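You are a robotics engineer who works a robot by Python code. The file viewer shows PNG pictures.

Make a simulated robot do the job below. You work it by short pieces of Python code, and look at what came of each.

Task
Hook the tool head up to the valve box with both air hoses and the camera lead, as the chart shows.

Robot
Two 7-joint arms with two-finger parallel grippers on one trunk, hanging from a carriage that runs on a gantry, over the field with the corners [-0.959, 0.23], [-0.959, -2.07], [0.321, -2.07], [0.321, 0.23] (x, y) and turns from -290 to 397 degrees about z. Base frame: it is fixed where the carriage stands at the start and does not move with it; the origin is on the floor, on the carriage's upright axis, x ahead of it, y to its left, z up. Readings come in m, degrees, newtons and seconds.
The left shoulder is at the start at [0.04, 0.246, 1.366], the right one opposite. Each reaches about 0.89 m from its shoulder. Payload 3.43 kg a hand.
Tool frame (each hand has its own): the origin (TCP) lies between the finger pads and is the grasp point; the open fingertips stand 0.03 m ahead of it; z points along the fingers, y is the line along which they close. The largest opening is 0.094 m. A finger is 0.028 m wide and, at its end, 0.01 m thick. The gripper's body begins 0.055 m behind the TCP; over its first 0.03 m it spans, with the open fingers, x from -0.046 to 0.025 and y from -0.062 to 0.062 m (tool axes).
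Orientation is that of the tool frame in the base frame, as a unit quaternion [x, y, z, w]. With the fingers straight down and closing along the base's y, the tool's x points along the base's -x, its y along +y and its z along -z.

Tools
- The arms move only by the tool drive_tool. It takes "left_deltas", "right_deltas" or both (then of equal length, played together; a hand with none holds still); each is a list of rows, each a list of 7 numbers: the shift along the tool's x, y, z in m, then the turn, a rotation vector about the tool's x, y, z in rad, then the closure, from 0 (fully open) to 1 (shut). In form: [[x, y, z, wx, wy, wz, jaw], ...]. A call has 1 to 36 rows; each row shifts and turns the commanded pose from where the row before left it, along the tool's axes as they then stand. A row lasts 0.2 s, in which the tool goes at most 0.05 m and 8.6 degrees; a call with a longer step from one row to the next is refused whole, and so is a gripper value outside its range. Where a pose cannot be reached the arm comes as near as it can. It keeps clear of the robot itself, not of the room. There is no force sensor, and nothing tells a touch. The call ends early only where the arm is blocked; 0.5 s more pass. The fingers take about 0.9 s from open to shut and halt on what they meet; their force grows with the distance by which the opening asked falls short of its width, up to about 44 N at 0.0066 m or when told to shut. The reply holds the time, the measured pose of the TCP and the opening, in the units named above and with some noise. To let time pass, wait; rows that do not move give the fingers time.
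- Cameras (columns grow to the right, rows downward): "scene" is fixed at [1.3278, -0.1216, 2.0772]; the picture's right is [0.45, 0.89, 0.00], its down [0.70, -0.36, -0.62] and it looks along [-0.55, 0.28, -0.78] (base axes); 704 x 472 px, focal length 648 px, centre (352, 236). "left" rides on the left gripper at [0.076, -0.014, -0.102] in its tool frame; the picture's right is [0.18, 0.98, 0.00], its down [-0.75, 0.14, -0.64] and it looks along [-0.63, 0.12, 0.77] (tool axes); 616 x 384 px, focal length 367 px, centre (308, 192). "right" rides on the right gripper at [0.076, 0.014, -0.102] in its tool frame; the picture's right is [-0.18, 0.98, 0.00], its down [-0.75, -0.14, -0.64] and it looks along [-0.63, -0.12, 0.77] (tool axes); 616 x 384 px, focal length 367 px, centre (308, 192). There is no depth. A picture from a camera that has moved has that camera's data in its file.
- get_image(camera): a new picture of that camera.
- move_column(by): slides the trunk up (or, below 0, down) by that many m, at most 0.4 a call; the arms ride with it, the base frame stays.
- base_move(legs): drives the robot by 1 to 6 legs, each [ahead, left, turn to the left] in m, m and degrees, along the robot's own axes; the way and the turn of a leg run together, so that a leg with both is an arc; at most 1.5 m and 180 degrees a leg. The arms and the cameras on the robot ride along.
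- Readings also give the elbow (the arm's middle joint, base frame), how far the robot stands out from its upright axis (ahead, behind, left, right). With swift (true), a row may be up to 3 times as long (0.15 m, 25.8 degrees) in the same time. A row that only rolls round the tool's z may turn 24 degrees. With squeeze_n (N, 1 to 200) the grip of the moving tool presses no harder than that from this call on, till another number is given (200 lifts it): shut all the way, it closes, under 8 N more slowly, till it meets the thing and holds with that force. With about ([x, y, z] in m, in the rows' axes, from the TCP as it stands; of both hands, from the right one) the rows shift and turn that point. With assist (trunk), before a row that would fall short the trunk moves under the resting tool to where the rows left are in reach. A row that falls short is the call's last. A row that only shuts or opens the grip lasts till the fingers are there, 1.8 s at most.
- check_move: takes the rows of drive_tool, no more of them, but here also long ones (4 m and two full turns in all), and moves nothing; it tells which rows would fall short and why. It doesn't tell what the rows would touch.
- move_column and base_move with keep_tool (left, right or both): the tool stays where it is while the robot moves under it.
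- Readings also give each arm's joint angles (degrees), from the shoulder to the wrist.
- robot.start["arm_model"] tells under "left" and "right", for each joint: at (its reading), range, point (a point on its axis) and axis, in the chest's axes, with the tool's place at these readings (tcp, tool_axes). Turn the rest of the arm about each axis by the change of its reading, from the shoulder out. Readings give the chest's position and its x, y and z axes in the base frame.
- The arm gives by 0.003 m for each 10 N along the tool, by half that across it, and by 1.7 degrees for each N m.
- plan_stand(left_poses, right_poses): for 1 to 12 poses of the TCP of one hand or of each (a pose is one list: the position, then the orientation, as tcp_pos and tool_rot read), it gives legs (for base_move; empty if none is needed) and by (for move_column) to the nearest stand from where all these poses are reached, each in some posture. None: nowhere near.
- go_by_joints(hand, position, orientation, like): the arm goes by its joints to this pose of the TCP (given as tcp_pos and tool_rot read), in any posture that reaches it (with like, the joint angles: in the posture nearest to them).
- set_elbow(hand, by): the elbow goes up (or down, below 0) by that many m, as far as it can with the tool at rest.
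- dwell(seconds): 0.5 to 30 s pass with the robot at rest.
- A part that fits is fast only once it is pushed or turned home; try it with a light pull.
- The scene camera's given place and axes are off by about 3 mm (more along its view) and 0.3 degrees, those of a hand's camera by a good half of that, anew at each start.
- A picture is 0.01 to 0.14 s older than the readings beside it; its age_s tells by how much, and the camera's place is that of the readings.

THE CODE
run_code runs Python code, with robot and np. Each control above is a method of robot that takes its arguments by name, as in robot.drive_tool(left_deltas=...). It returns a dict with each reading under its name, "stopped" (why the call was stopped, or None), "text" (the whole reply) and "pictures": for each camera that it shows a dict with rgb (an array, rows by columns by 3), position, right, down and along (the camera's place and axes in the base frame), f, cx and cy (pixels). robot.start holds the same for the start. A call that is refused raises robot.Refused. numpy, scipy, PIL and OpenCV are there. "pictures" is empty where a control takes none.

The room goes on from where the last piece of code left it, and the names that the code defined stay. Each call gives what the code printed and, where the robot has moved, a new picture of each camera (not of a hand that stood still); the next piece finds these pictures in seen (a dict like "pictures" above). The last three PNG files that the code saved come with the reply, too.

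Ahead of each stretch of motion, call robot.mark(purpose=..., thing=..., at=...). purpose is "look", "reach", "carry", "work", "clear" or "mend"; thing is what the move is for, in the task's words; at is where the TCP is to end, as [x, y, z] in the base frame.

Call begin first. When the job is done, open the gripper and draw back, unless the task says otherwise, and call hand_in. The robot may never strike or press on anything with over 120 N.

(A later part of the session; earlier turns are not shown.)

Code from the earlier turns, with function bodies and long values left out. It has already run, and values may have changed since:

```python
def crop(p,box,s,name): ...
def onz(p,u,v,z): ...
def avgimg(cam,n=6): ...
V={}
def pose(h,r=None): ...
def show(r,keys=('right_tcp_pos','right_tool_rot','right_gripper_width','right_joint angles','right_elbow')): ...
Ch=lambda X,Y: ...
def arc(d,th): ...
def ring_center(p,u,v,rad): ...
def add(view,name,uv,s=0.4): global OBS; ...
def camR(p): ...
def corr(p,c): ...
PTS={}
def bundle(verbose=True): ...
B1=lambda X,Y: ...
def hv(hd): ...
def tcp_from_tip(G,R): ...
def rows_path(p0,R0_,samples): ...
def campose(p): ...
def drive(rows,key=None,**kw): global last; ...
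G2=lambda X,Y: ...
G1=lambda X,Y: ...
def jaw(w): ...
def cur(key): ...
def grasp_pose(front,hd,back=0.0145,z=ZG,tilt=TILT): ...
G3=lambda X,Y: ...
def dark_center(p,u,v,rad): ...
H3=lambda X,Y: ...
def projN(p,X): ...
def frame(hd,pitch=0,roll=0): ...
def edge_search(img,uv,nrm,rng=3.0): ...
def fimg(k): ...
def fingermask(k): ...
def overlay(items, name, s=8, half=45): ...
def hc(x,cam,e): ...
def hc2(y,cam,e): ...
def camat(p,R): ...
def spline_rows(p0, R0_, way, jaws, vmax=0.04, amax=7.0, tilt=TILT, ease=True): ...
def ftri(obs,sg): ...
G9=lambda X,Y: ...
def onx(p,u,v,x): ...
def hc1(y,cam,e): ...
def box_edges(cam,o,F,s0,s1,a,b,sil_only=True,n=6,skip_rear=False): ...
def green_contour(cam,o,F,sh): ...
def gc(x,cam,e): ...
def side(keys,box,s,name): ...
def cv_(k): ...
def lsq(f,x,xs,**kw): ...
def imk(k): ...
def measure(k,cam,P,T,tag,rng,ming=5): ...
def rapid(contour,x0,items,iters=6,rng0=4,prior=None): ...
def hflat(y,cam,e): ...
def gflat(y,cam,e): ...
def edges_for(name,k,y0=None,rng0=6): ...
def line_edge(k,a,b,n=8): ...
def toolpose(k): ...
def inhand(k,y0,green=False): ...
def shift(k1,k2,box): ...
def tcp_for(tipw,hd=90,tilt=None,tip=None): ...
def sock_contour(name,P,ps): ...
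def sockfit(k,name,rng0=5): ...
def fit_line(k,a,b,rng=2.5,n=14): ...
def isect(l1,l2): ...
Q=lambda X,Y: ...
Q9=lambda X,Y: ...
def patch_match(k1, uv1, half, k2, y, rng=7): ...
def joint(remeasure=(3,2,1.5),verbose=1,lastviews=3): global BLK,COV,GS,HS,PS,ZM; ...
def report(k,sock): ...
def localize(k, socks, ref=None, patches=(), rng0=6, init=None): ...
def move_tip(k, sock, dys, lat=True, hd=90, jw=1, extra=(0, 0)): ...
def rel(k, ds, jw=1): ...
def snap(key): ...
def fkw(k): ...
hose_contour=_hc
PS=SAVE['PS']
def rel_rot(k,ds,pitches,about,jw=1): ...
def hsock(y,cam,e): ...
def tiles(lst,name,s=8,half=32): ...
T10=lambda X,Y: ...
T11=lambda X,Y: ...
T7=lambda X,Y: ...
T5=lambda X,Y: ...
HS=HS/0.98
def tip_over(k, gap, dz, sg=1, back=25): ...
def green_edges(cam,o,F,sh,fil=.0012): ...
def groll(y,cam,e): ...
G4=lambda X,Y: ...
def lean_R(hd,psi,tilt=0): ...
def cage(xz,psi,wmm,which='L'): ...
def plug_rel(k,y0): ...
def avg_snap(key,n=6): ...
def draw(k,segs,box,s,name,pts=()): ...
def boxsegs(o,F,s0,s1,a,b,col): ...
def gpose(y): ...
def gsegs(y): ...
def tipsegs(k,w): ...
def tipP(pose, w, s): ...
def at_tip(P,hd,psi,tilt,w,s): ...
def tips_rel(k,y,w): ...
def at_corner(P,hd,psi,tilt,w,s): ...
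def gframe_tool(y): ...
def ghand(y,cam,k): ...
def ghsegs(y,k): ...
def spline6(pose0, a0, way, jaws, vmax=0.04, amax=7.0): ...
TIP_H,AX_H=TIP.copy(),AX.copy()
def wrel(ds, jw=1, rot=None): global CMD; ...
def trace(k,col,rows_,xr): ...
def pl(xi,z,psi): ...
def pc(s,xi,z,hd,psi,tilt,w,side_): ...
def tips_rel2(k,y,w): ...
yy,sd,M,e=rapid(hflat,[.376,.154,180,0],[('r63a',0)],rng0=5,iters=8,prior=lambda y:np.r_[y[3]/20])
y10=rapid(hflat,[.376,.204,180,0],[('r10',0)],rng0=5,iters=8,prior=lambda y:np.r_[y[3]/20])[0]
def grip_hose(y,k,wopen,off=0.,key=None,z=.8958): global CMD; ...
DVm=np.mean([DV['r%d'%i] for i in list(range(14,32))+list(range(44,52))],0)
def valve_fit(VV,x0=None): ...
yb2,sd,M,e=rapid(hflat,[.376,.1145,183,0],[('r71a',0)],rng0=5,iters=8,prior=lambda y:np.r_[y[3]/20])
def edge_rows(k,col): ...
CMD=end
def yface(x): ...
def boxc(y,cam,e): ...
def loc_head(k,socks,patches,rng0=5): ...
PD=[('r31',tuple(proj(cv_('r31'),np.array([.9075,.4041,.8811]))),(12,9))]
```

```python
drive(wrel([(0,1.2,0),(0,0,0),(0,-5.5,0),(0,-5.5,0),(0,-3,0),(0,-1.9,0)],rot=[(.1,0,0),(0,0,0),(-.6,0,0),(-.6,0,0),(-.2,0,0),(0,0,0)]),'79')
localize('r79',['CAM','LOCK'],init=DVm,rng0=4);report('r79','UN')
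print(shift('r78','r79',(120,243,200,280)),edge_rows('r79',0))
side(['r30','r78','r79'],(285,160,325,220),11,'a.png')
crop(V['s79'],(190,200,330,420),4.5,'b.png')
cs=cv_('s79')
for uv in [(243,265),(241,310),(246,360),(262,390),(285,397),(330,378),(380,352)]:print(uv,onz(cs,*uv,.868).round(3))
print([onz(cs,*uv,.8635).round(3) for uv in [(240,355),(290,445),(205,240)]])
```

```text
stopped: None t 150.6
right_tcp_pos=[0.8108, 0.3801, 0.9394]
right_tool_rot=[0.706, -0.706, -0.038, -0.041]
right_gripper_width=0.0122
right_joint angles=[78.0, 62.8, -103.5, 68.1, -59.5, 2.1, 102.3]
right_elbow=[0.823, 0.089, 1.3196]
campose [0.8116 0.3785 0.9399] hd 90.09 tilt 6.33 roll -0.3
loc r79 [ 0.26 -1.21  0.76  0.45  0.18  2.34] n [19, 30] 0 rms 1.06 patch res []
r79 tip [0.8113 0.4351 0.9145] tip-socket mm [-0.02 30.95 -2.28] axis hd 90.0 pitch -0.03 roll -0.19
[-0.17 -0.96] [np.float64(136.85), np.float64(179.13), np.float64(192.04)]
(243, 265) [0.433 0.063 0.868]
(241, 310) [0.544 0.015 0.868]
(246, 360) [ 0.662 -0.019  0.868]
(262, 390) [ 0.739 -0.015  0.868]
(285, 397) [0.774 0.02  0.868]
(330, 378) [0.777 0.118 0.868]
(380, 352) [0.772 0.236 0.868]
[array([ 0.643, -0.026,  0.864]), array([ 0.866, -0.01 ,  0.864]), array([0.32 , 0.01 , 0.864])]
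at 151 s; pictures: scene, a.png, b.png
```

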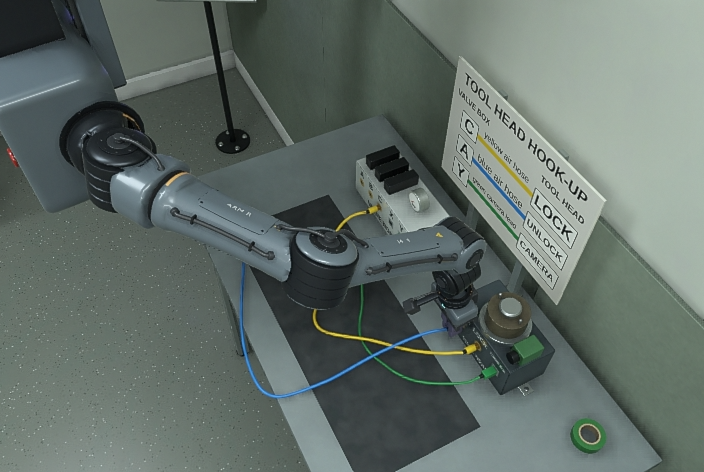

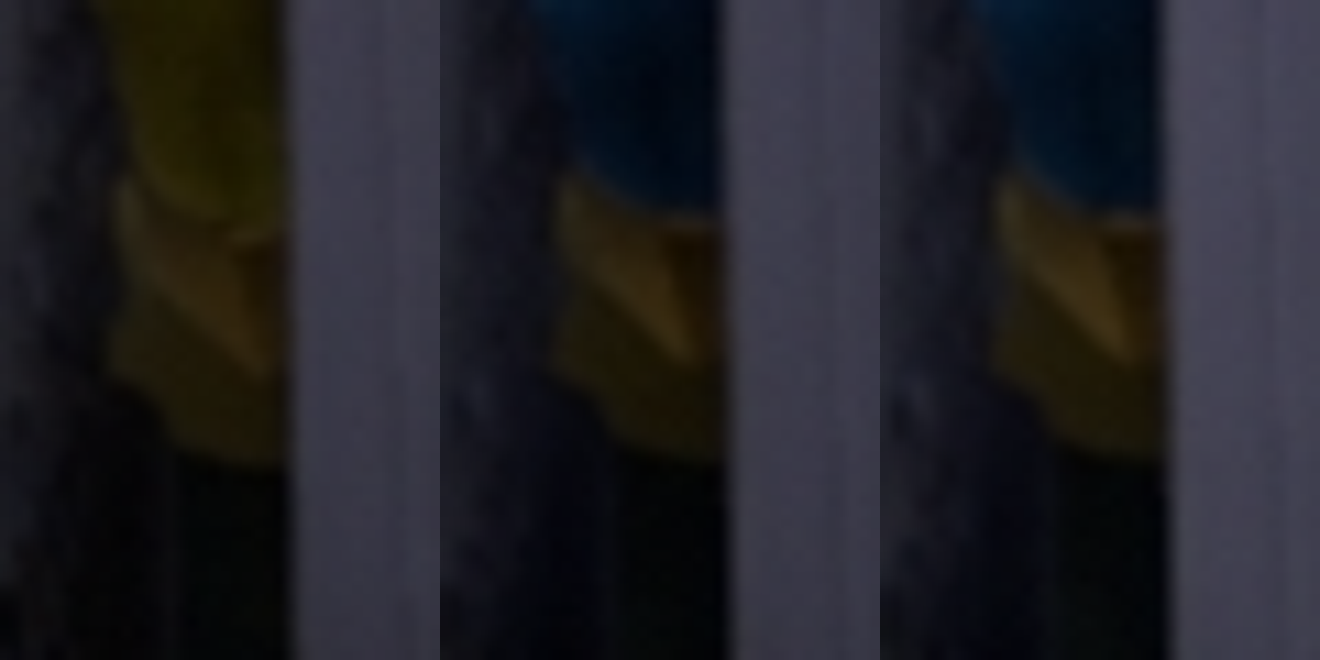

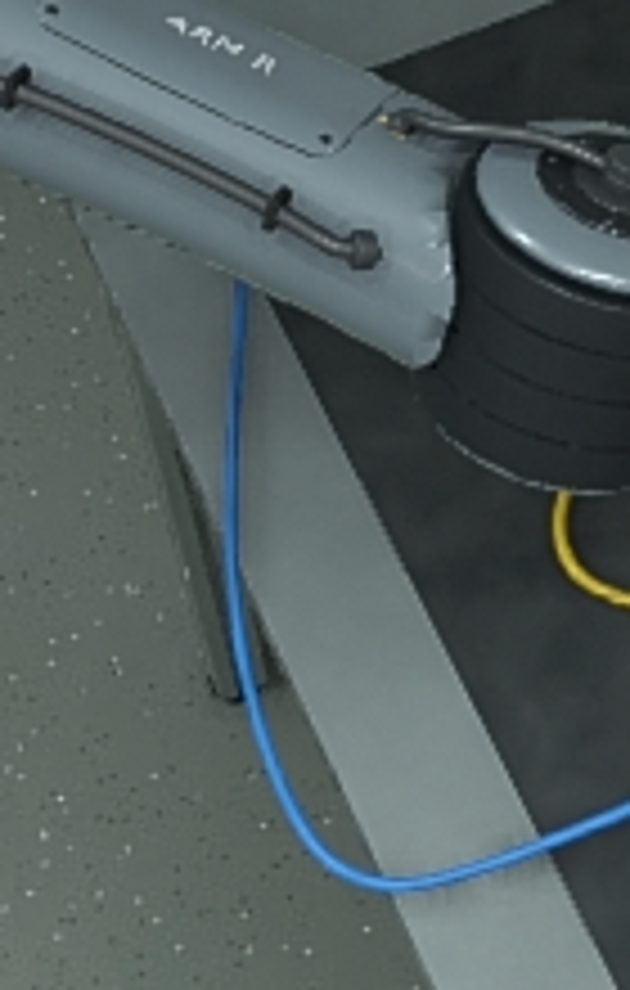

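```python
robot.mark(purpose='clear',thing='blue air hose plug in UNLOCK',at=[.80,.335,1.0])
drive([[0,0,0,0,0,0,jaw(.032)]])
p=CMD[0]
rows,end=spline6(CMD,(90,6.2,0),[(p[0],p[1]-.012,p[2]+.025,90,6.4,0),(p[0]-.02,p[1]-.048,1.01,94,6.4,0),(0.64,0.22,1.035,130,6.4,0),(0.46,0.115,1.0,166,6.4,0),(0.405,0.086,0.95,176,6.4,0)],[jaw(.032)]*2+[jaw(.04)]*4)
print(len(rows),robot.check_move(right_deltas=rows)['text'])
THING='last plug of the blue air hose'
robot.mark(purpose='reach',thing=THING,at=[float(x) for x in end[0]])
drive(rows,'80');CMD=end
avg_snap('80a',6);c=cv_('r80a')
crop(V['r80a'],(220,60,440,250),5,'a.png')
```

```text
stopped: None t 151.5
right_tcp_pos=[0.8122, 0.3762, 0.9398]
right_tool_rot=[-0.705, 0.707, 0.041, 0.039]
right_gripper_width=0.0322
right_joint angles=[77.9, 63.5, -103.2, 68.8, -59.2, 2.2, 102.3]
right_elbow=[0.8269, 0.0846, 1.3221]
19 every row is in reach
stopped: None t 155.8
right_tcp_pos=[0.4053, 0.0862, 0.9476]
right_tool_rot=[0.998, -0.037, -0.054, -0.003]
right_gripper_width=0.0406
right_joint angles=[72.7, 35.3, -108.1, 132.0, -71.2, -30.7, 101.9]
right_elbow=[0.6982, 0.1782, 1.2683]
campose [0.4047 0.0865 0.9476] hd 175.86 tilt 6.23 roll -0.09
pos sd [0. 0. 0.]
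at 156 s; pictures: scene, right, a.png
```

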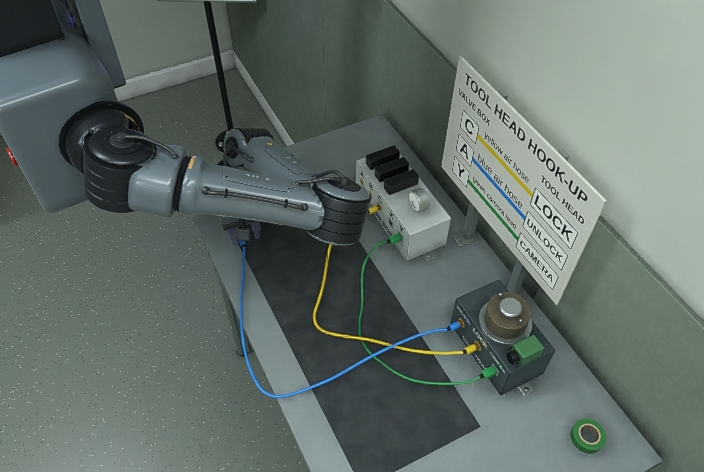

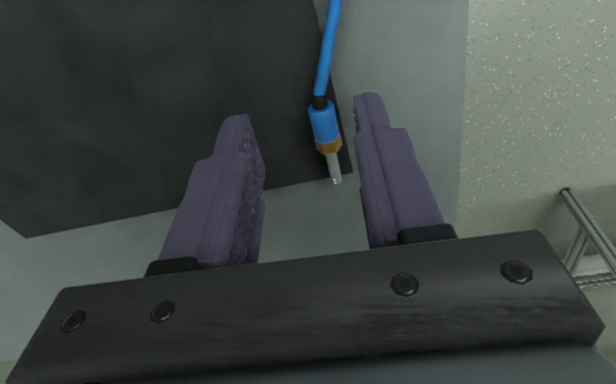

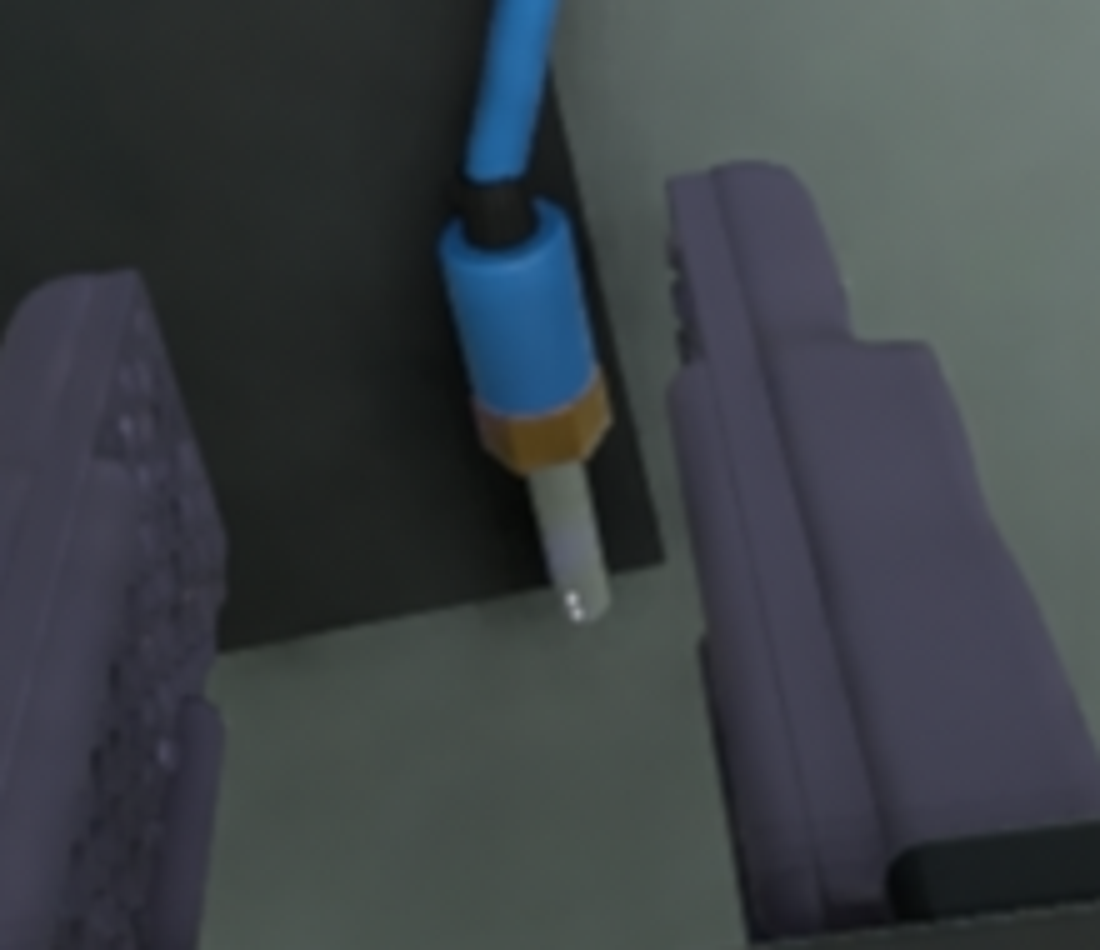

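```python
a=onz(c,321,108,.872);yb1,sd,M,e=rapid(hflat,[a[0],a[1],176,0],[('r80a',0)],rng0=5,iters=8,prior=lambda y:np.r_[y[3]/20]);print(yb1,sd,e,M[0][4].sum())
overlay([('r80a',hflat(yb1,c,0)[0][M[0][5]],M[0][2][M[0][4]])],'a.png',s=8,half=52)
def hfree(y,cam,e):return hose_contour(cam,np.array([y[0],y[1],y[4]]),frame(y[2],y[5],y[3]),HS)
hfree.xs=np.array([1e-3,1e-3,1,5,1e-3,1])
for k,y0 in(('r80a',yb1),('r63a',yy),('r71a',yb2),('r10',y10)):
    y,sd,M,e=rapid(hfree,np.r_[y0,.872,0],[(k,0)],rng0=3,prior=lambda y:np.r_[y[3]/20]);print(k,y,sd[4:],e)
```

```text
[  0.3814   0.083  177.4596  -1.1986] [0.0001 0.0001 0.1195 3.3641] 0.2020997006043185 57
r80a [  0.3816   0.083  177.4362  -1.0722   0.8725  -0.4775] [0.0007 0.3067] 0.14992586868978988
r63a [  0.3756   0.1539 182.272   -2.0127   0.8725  -0.0901] [0.0006 0.2774] 0.1787559263055238
r71a [  0.375    0.1151 185.4918  -4.4559   0.8721  -0.2756] [0.0006 0.3861] 0.10239259392650674
r10 [  0.376    0.205  179.3411  -2.0617   0.8726   0.1023] [0.0005 0.259 ] 0.12092177730067383
at 156 s; pictures: a.png
```

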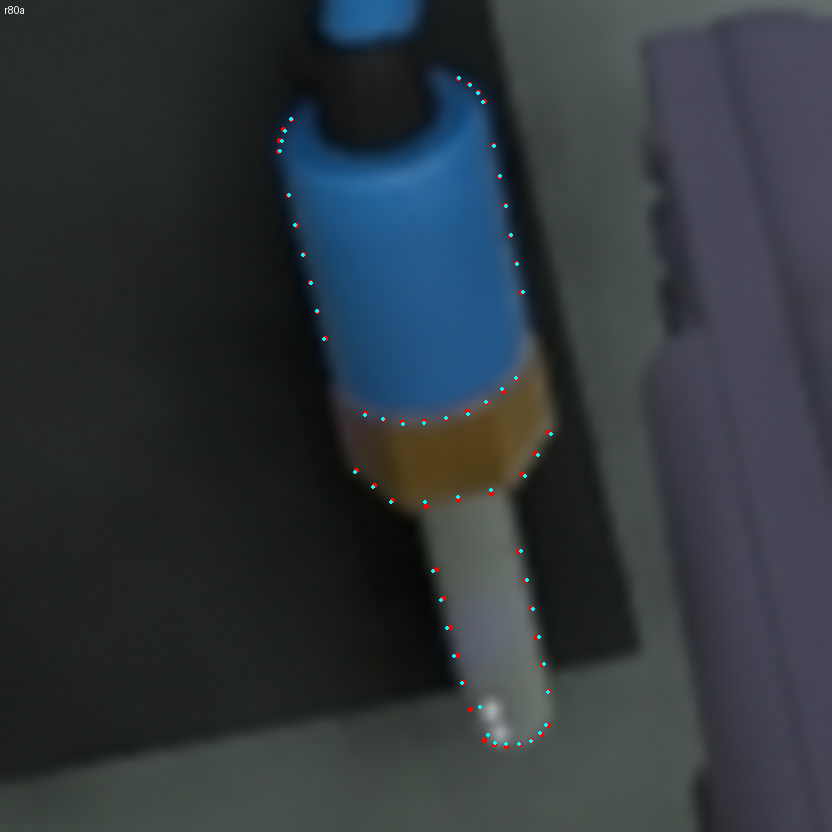

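```python
grip_hose(yb1,'80',.024,0,'81')
side(['r12','r81'],(250,75,350,205),6,'a.png');print(edge_rows('r81',0))
```

```text
stopped: None t 157.7
right_tcp_pos=[0.381, 0.0829, 0.8927]
right_tool_rot=[0.998, -0.023, -0.057, -0.002]
right_gripper_width=0.0242
right_joint angles=[66.5, 30.8, -110.8, 122.5, -64.4, -35.3, 93.5]
right_elbow=[0.6759, 0.1733, 1.2364]
campose [0.3813 0.0826 0.8951] hd 177.26 tilt 6.64 roll -0.06
[np.float64(140.99), np.float64(183.02), np.float64(195.01)]
at 158 s; pictures: scene, right, a.png
```

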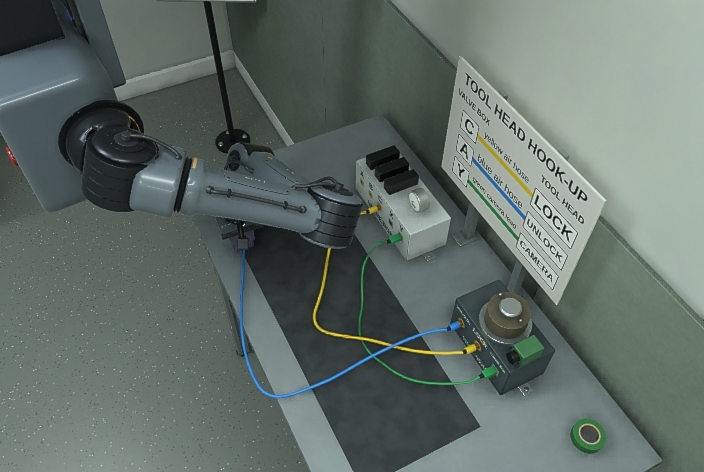

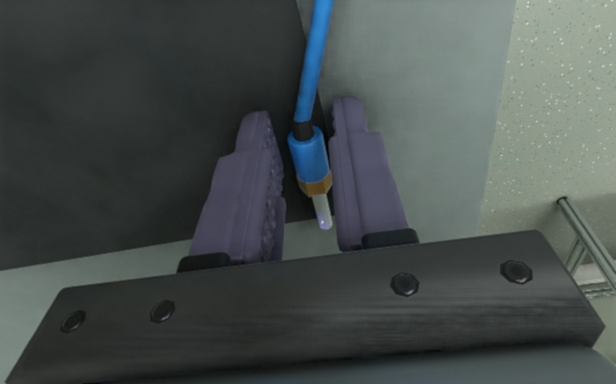

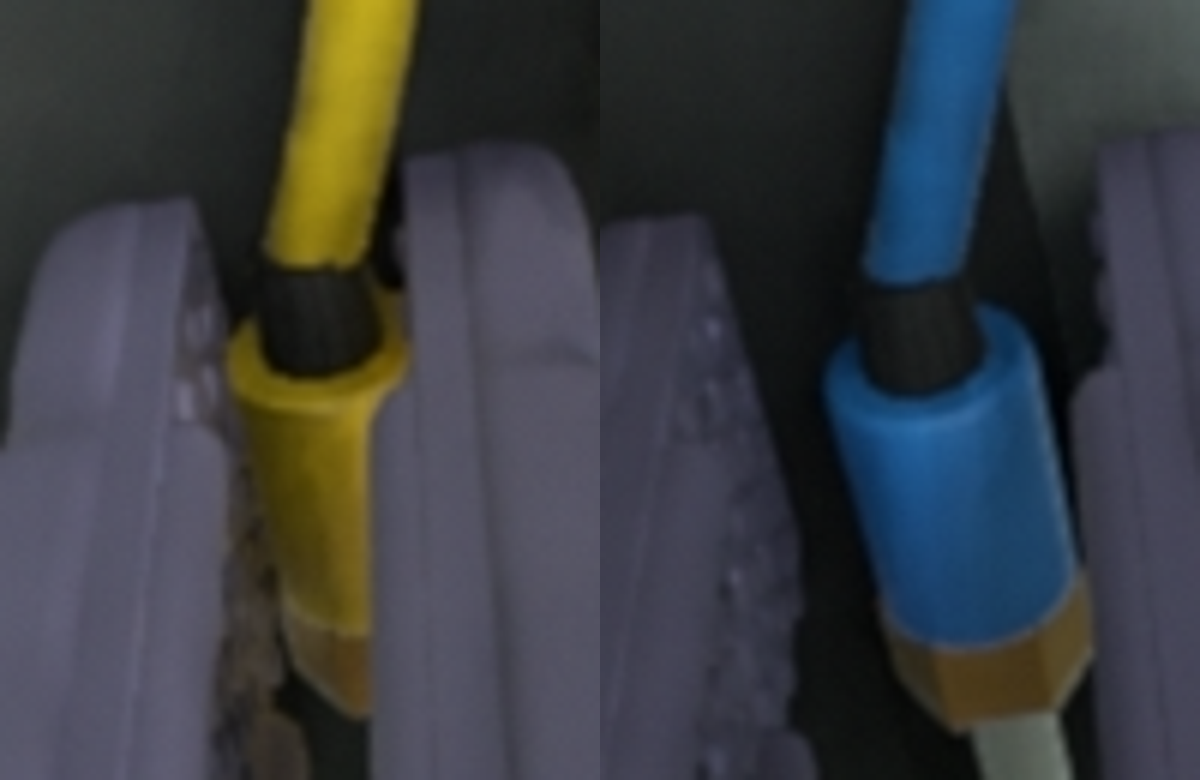

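```python
avg_snap('81a',6)
for k,y0 in(('r81a',yb1),('r64',yy),('r72',yb2),('r11',y10)):
    y,sd,M,e=rapid(hfree,np.r_[y0,.872,0],[(k,0)],rng0=4,prior=lambda y:np.r_[y[3]/20,y[5]/.3]);p,R=toolpose(k);F=frame(y[2],y[5]);o=np.r_[y[:2],y[4]]
    print(k,y,sd[4:],round(e,2),M[0][4].sum(),'rear',R.T@(o-p),'tip',R.T@(o+HS[4]*F[:,0]-p))
drive([[0,0,0,0,0,0,1.0]],'82');print(edge_rows('r82',0))
side(['r12','r73','r82'],(280,105,325,205),9,'a.png')
```

```text
pos sd [0. 0. 0.]
r81a [  0.3804   0.0826 177.1834  -2.2418   0.8725   0.1907] [0.0003 0.1755] 0.15 55 rear [0.0017 0.0001 0.0225] tip [-0.0542 -0.      0.0289]
r64 [  0.3766   0.1545 182.136   -2.5098   0.8727  -0.0304] [0.0004 0.2927] 0.15 32 rear [0.003  0.0011 0.0223] tip [-0.0529  0.0014  0.0287]
r72 [  0.3753   0.1152 185.6217  -0.2586   0.8729   0.0437] [0.0004 0.2283] 0.16 35 rear [0.003  0.0024 0.0231] tip [-0.0529  0.0024  0.0295]
r11 [  0.3758   0.2049 179.2149  -3.8003   0.8724   0.0244] [0.0003 0.1689] 0.15 57 rear [ 0.0063 -0.0003  0.0222] tip [-0.0494 -0.0011  0.0302]
stopped: None t 158.5
right_tcp_pos=[0.381, 0.0824, 0.8928]
right_tool_rot=[0.998, -0.023, -0.056, -0.001]
right_gripper_width=0.0124
right_joint angles=[66.5, 30.7, -110.8, 122.6, -64.5, -35.3, 93.7]
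right_elbow=[0.6769, 0.1756, 1.2342]
campose [0.3813 0.082  0.8951] hd 177.25 tilt 6.59 roll 0.03
[np.float64(141.09), np.float64(183.01), np.float64(193.9)]
at 159 s; pictures: scene, right, a.png
```

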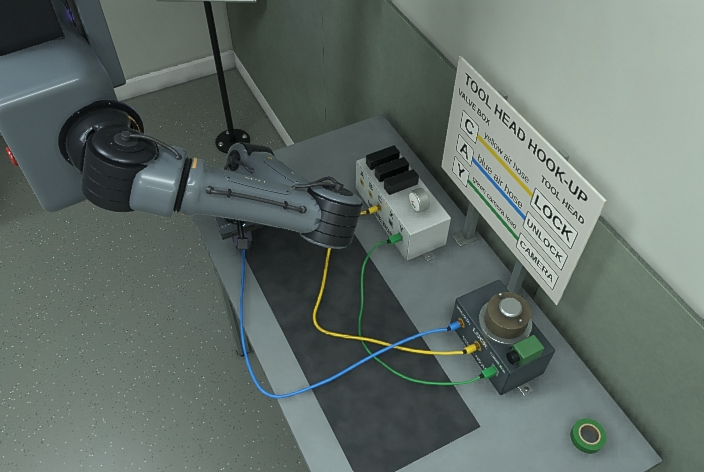

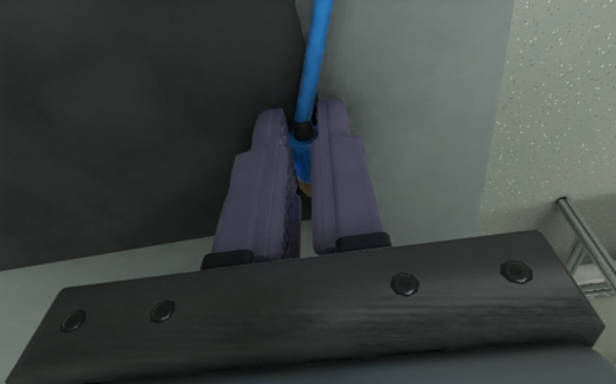

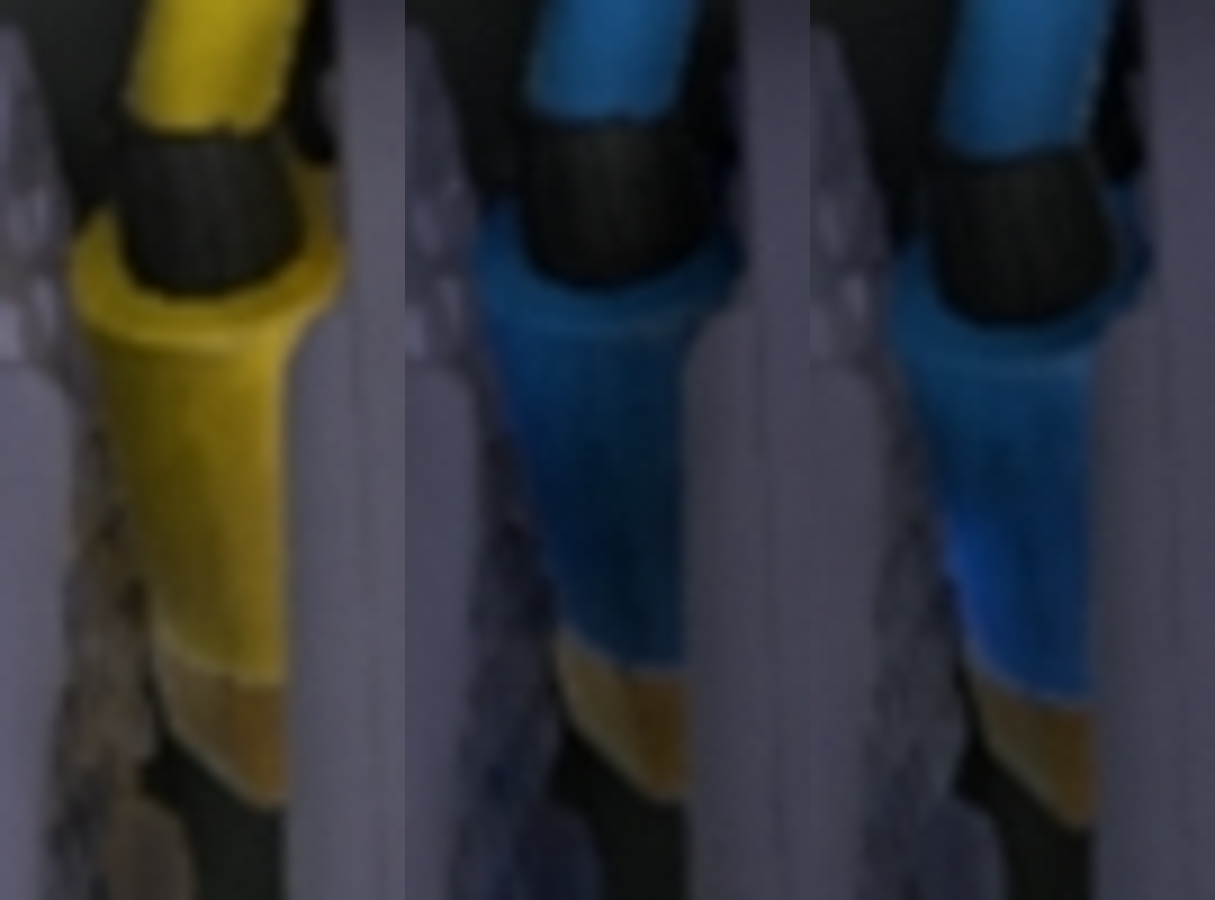

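```python
TIP=TIP_H+.0013*AX_H
pe,Re=tcp_for(PTS['A']+[-.0004,-.012,0],90,6.3);pe[2]=.9403;print(pe)
rows,end=spline6(CMD,(177.5,6.4,0),[(0.381,0.087,0.922,175,6.4,0),(0.376,0.165,0.95,138,6.4,0),(0.367,0.275,0.948,98,6.3,0),(pe[0],pe[1]-.014,pe[2]+.001,90,6.3,0),(*pe,90,6.3,0)],[1]*6)
print(len(rows),robot.check_move(right_deltas=rows)['text']);print([(j['at'],j['range']) for j in robot.start['arm_model']['right']['joints']] if 'joints' in robot.start['arm_model']['right'] else robot.start['arm_model']['right'])
```

```text
[0.3644 0.3358 0.9403]
17 every row is in reach
{'at': [136.27, 10.11, -107.83, 106.58, -67.4, 40.98, -172.46], 'range': [[-66.0, 170.0], [-23.0, 147.0], [-147.0, 147.0], [2.0, 144.0], [-84.0, 84.0], [-115.0, 115.0], [-172.0, 172.0]], 'point': [[0.04, -0.1732, 0.0], [0.04, -0.2462, 0.0], [0.1092, -0.264, 0.0723], [0.2811, -0.2763, 0.2382], [0.3409, -0.0048, 0.1766], [0.3917, 0.0019, 0.1176], [0.3917, 0.0019, 0.0626]], 'axis': [[0.0, -1.0, 0.0], [0.7226, 0.0, -0.6913], [0.6805, -0.1755, 0.7114], [-0.6507, 0.3015, 0.6969], [0.7484, 0.0992, 0.6558], [-0.1314, 0.9913, 0.0], [0.0001, 0.0, -1.0]], 'slides': [False, False, False, False, False, False, False], 'tcp': [0.3917, 0.0019, -0.0724], 'tool_axes': [[-1.0, -0.0001, -0.0001], [-0.0001, 1.0, 0.0], [0.0001, 0.0, -1.0]]}
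at 159 s; pictures: scene
```

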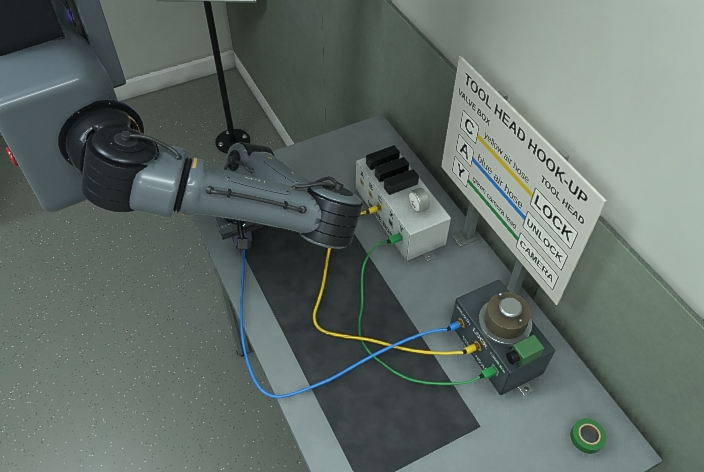

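```python
robot.mark(purpose='carry',thing='blue air hose plug to valve A',at=[float(x) for x in end[0]])
drive(rows,'83');CMD=end
print(edge_rows('r83',0))
crop(V['r83'],(0,0,616,384),2,'a.png')
```

```text
stopped: None t 162.3
right_tcp_pos=[0.3665, 0.338, 0.9392]
right_tool_rot=[-0.705, 0.707, 0.038, 0.039]
right_gripper_width=0.0124
right_joint angles=[76.1, 21.7, -99.1, 84.2, -72.0, -17.1, 156.9]
right_elbow=[0.619, 0.2078, 1.2848]
campose [0.3652 0.3355 0.9402] hd 89.73 tilt 6.29 roll -0.03
[np.float64(141.04), np.float64(182.1), np.float64(192.96)]
at 163 s; pictures: scene, right, a.png
```

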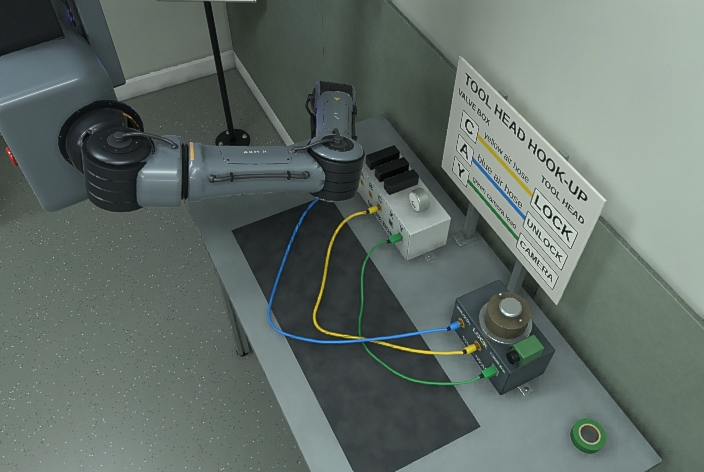

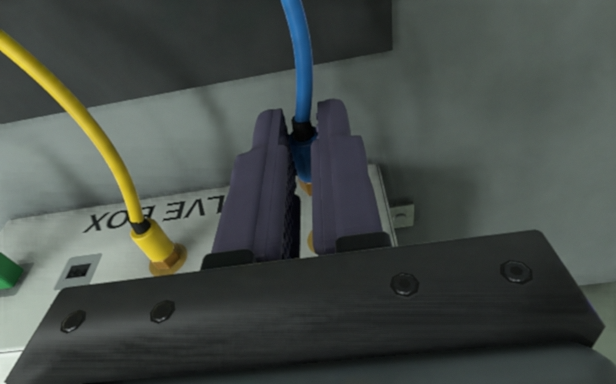

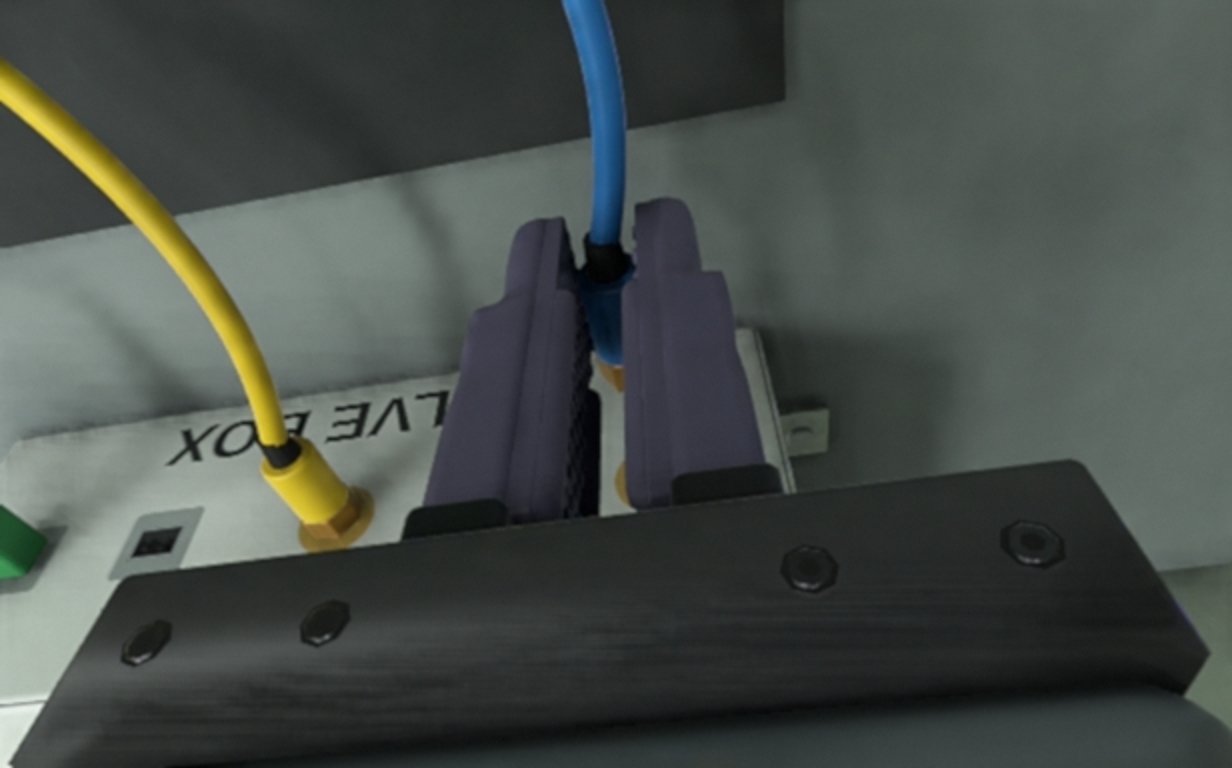

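```python
for so in (['A','X'],['A','C','X']):
    localize('r83',so,init=DVm,rng0=4);report('r83','A')
side(['r66','r83'],(290,205,335,265),14,'a.png')
overlay([('r83',sock_contour(n,PTS[n],PS)[0],None) for n in 'ACX'],'b.png',s=7,half=32)
```

```text
loc r83 [ 1.39 -0.37  0.38  0.51  0.82 -0.3 ] n [10, 28] 0 rms 0.55 patch res []
r83 tip [0.3639 0.3939 0.9156] tip-socket mm [ -0.92 -12.1   -0.2 ] axis hd 89.78 pitch -0.09 roll -0.01
loc r83 [ 1.31 -0.42  0.33  0.43  1.13 -0.38] n [9, 23, 28] 0 rms 0.66 patch res []
r83 tip [0.3639 0.3938 0.9157] tip-socket mm [ -0.92 -12.16  -0.19] axis hd 89.79 pitch -0.08 roll 0.0
at 163 s; pictures: a.png, b.png
```

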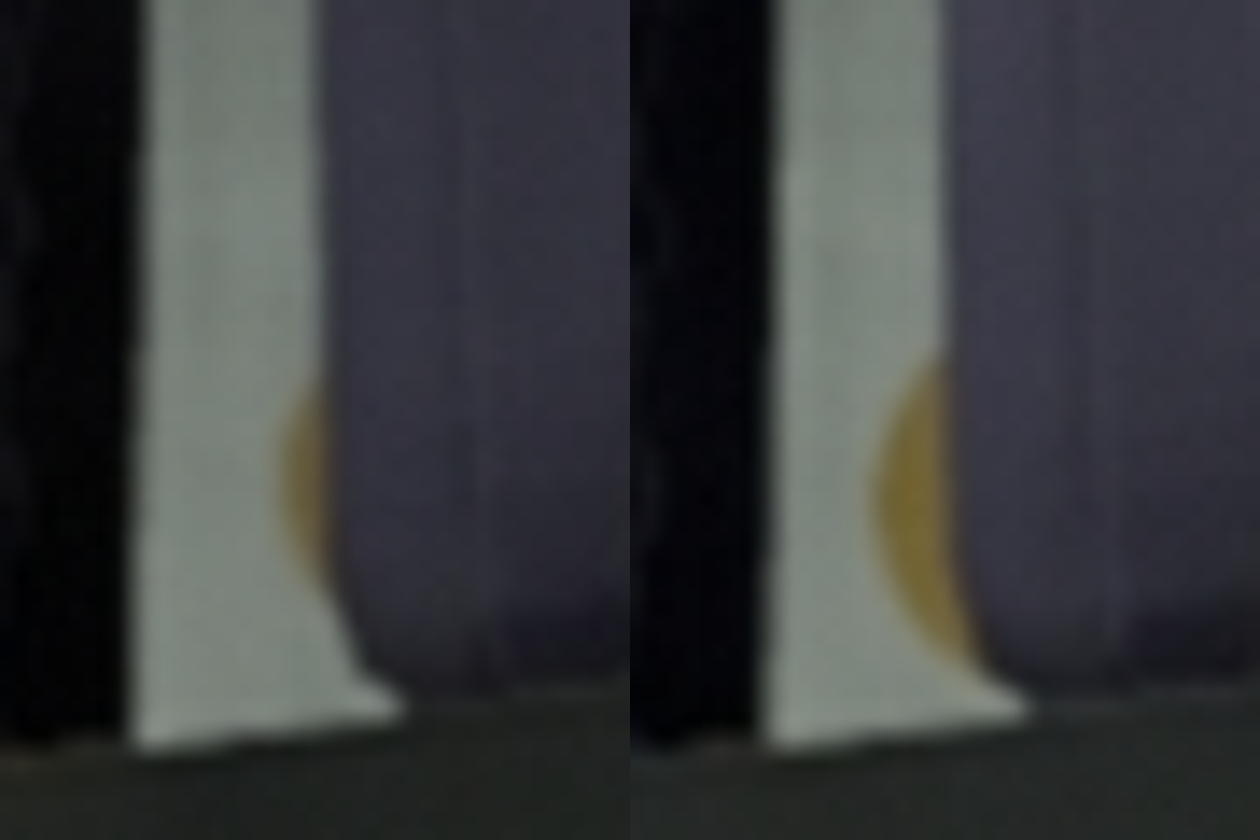

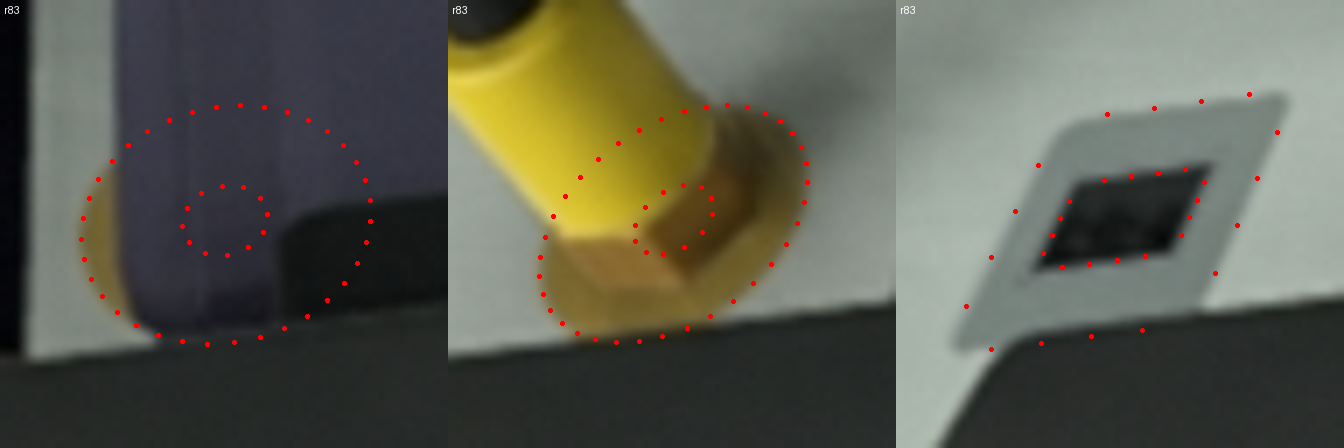

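```python
robot.mark(purpose='work',thing='blue air hose plug into valve A',at=[.365,.377,.939])
drive(wrel([(.6,5,-.6),(.25,4.5,-.15),(0,3.3,0),(0,3,0),(0,2.5,0)]),'84')
localize('r84',['A','C','X'],init=DVm,rng0=4);report('r84','A');print(edge_rows('r84',0))
side(['r67','r84'],(290,185,335,245),14,'a.png')
```

```text
stopped: None t 163.8
right_tcp_pos=[0.366, 0.3552, 0.9375]
right_tool_rot=[-0.705, 0.707, 0.038, 0.04]
right_gripper_width=0.0124
right_joint angles=[76.3, 20.5, -99.0, 79.8, -71.3, -15.8, 153.7]
right_elbow=[0.6125, 0.2114, 1.2869]
campose [0.3654 0.3553 0.9387] hd 89.9 tilt 6.42 roll 0.03
loc r84 [ 0.47 -0.88 -0.89  0.08 -0.02  0.52] n [8, 33, 32] 0 rms 0.53 patch res []
r84 tip [0.3648 0.4124 0.9148] tip-socket mm [-0.02  6.43 -1.02] axis hd 89.88 pitch 0.07 roll 0.05
[np.float64(141.07), np.float64(182.12), np.float64(191.97)]
at 164 s; pictures: scene, right, a.png
```

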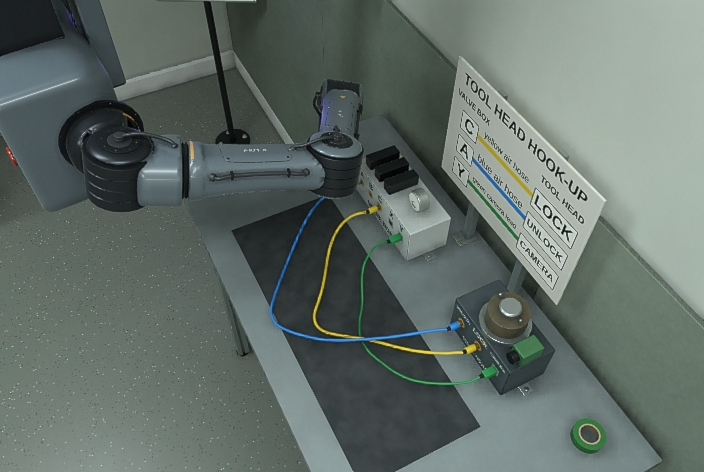

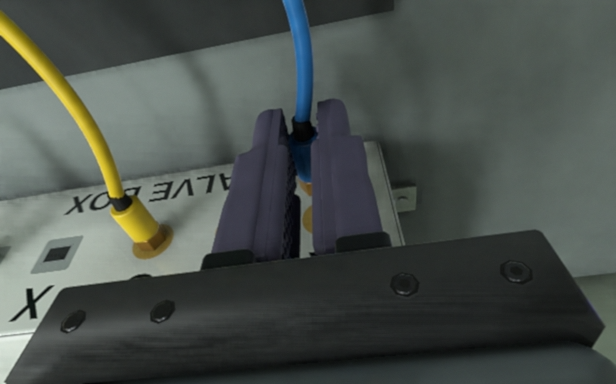

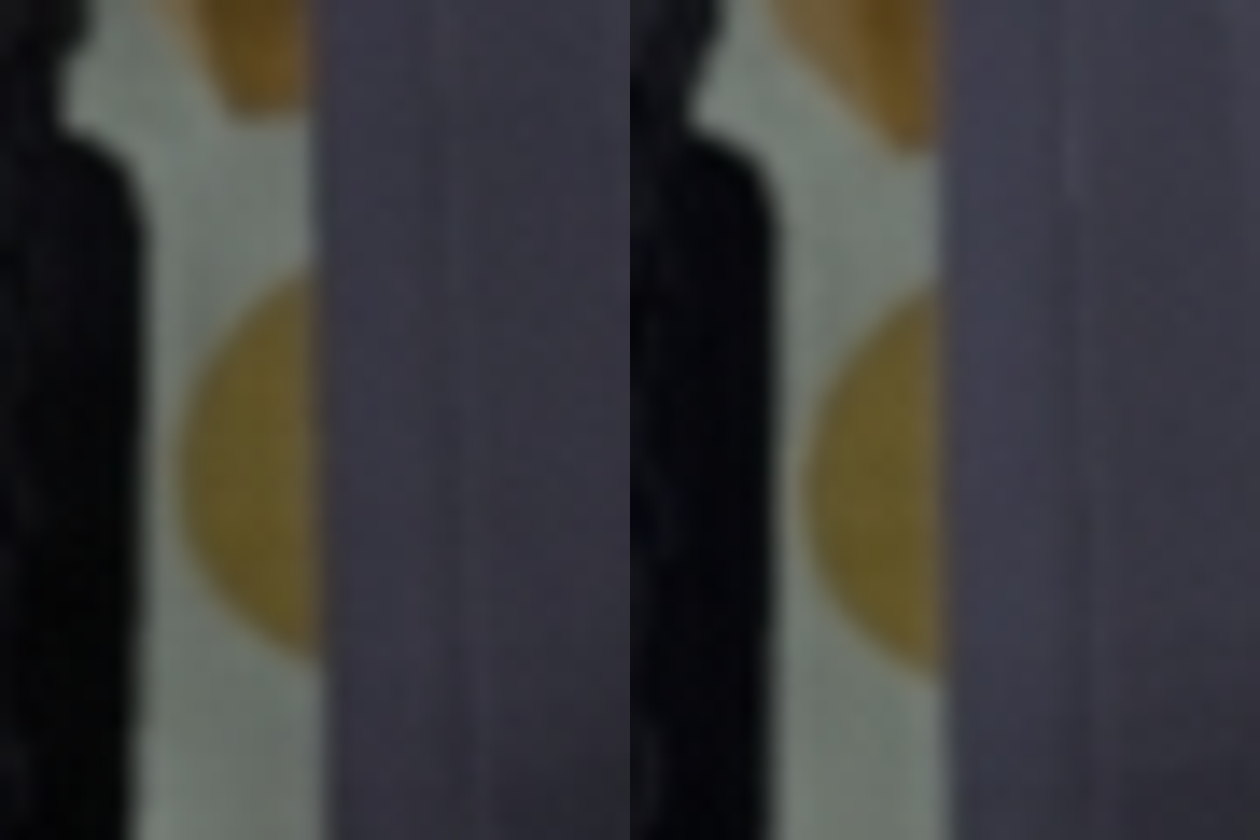

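```python
drive(wrel([(0,3.5,0),(0,4.7,0),(0,4.7,0),(0,4.3,.2),(0,4.2,.2),(0,3.8,.2),(0,3.5,0),(0,3,0)],rot=[(0,0,0),(0,0,0),(.1,0,0),(.2,0,0),(.2,0,0),(.2,0,0),(.1,0,0),(.1,0,0)]),'85')
localize('r85',['B','C','X'],init=DVm,rng0=4);report('r85','A');print(edge_rows('r85',0))
side(['r69','r85'],(280,150,340,230),11,'a.png')
```

```text
stopped: None t 165.7
right_tcp_pos=[0.3675, 0.3749, 0.9375]
right_tool_rot=[-0.706, 0.707, 0.036, 0.036]
right_gripper_width=0.0124
right_joint angles=[76.7, 18.4, -98.7, 73.4, -71.0, -13.5, 149.5]
right_elbow=[0.6013, 0.2159, 1.2875]
campose [0.3666 0.3737 0.9378] hd 89.99 tilt 5.78 roll 0.03
loc r85 [ 1.92 -0.11 -0.77 -0.65 -0.15 -0.42] n [23, 30, 32] 0 rms 0.63 patch res []
r85 tip [0.3646 0.4315 0.9138] tip-socket mm [-0.23 25.48 -2.05] axis hd 90.0 pitch -0.55 roll 0.0
[np.float64(140.24), np.float64(182.88), np.float64(196.13)]
at 166 s; pictures: scene, right, a.png
```

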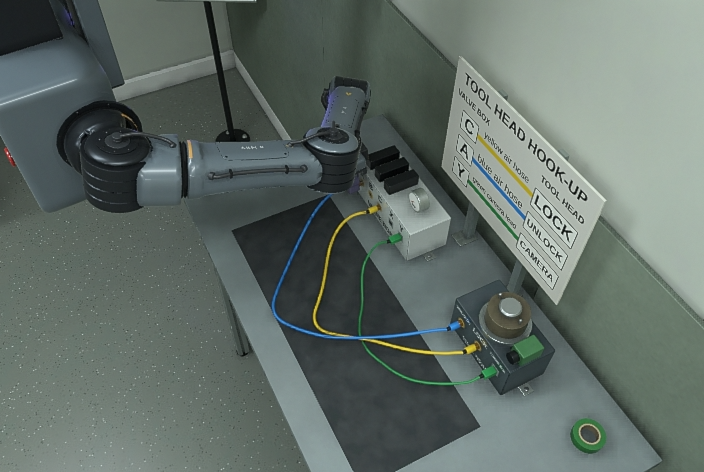

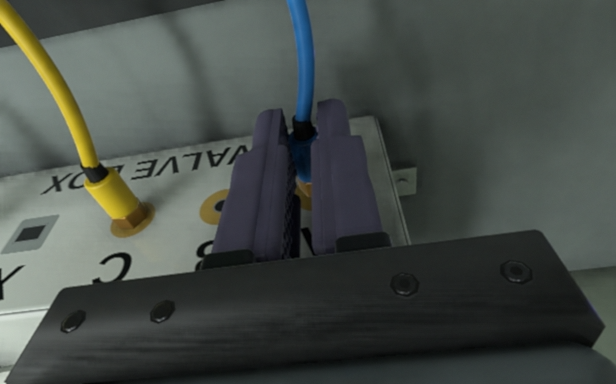

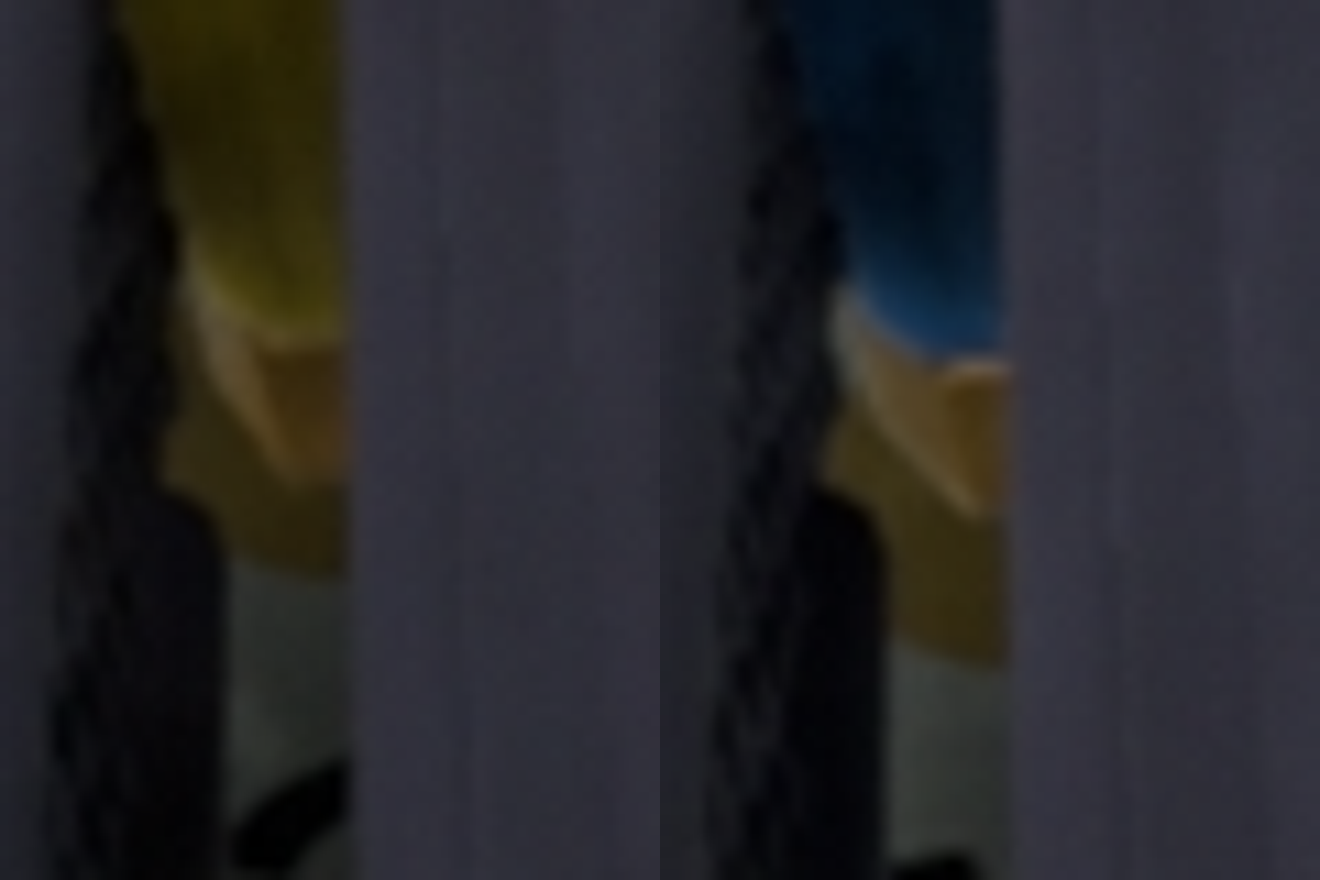

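```python
drive(wrel([(0,.3,.9),(0,.6,.8),(0,.6,0)]),'86')
localize('r86',['B','C','X'],init=DVm,rng0=4);report('r86','A');print(edge_rows('r86',0),CMD[0])
side(['r69','r85','r86'],(285,160,325,220),11,'a.png')
```

```text
stopped: None t 166.6
right_tcp_pos=[0.3675, 0.3765, 0.9368]
right_tool_rot=[-0.706, 0.706, 0.034, 0.034]
right_gripper_width=0.0124
right_joint angles=[76.8, 18.2, -98.6, 72.7, -71.1, -13.1, 149.0]
right_elbow=[0.6015, 0.2117, 1.2876]
campose [0.3662 0.376  0.9393] hd 89.99 tilt 5.57 roll 0.04
loc r86 [ 1.41 -1.18 -0.08 -0.08  0.13 -0.89] n [27, 30, 31] 0 rms 0.66 patch res []
r86 tip [0.3646 0.4333 0.9138] tip-socket mm [-0.2  27.34 -2.01] axis hd 90.03 pitch -0.79 roll 0.01
[np.float64(140.78), np.float64(182.86), np.float64(196.11)] [0.3653 0.3869 0.9409]
at 167 s; pictures: scene, a.png
```

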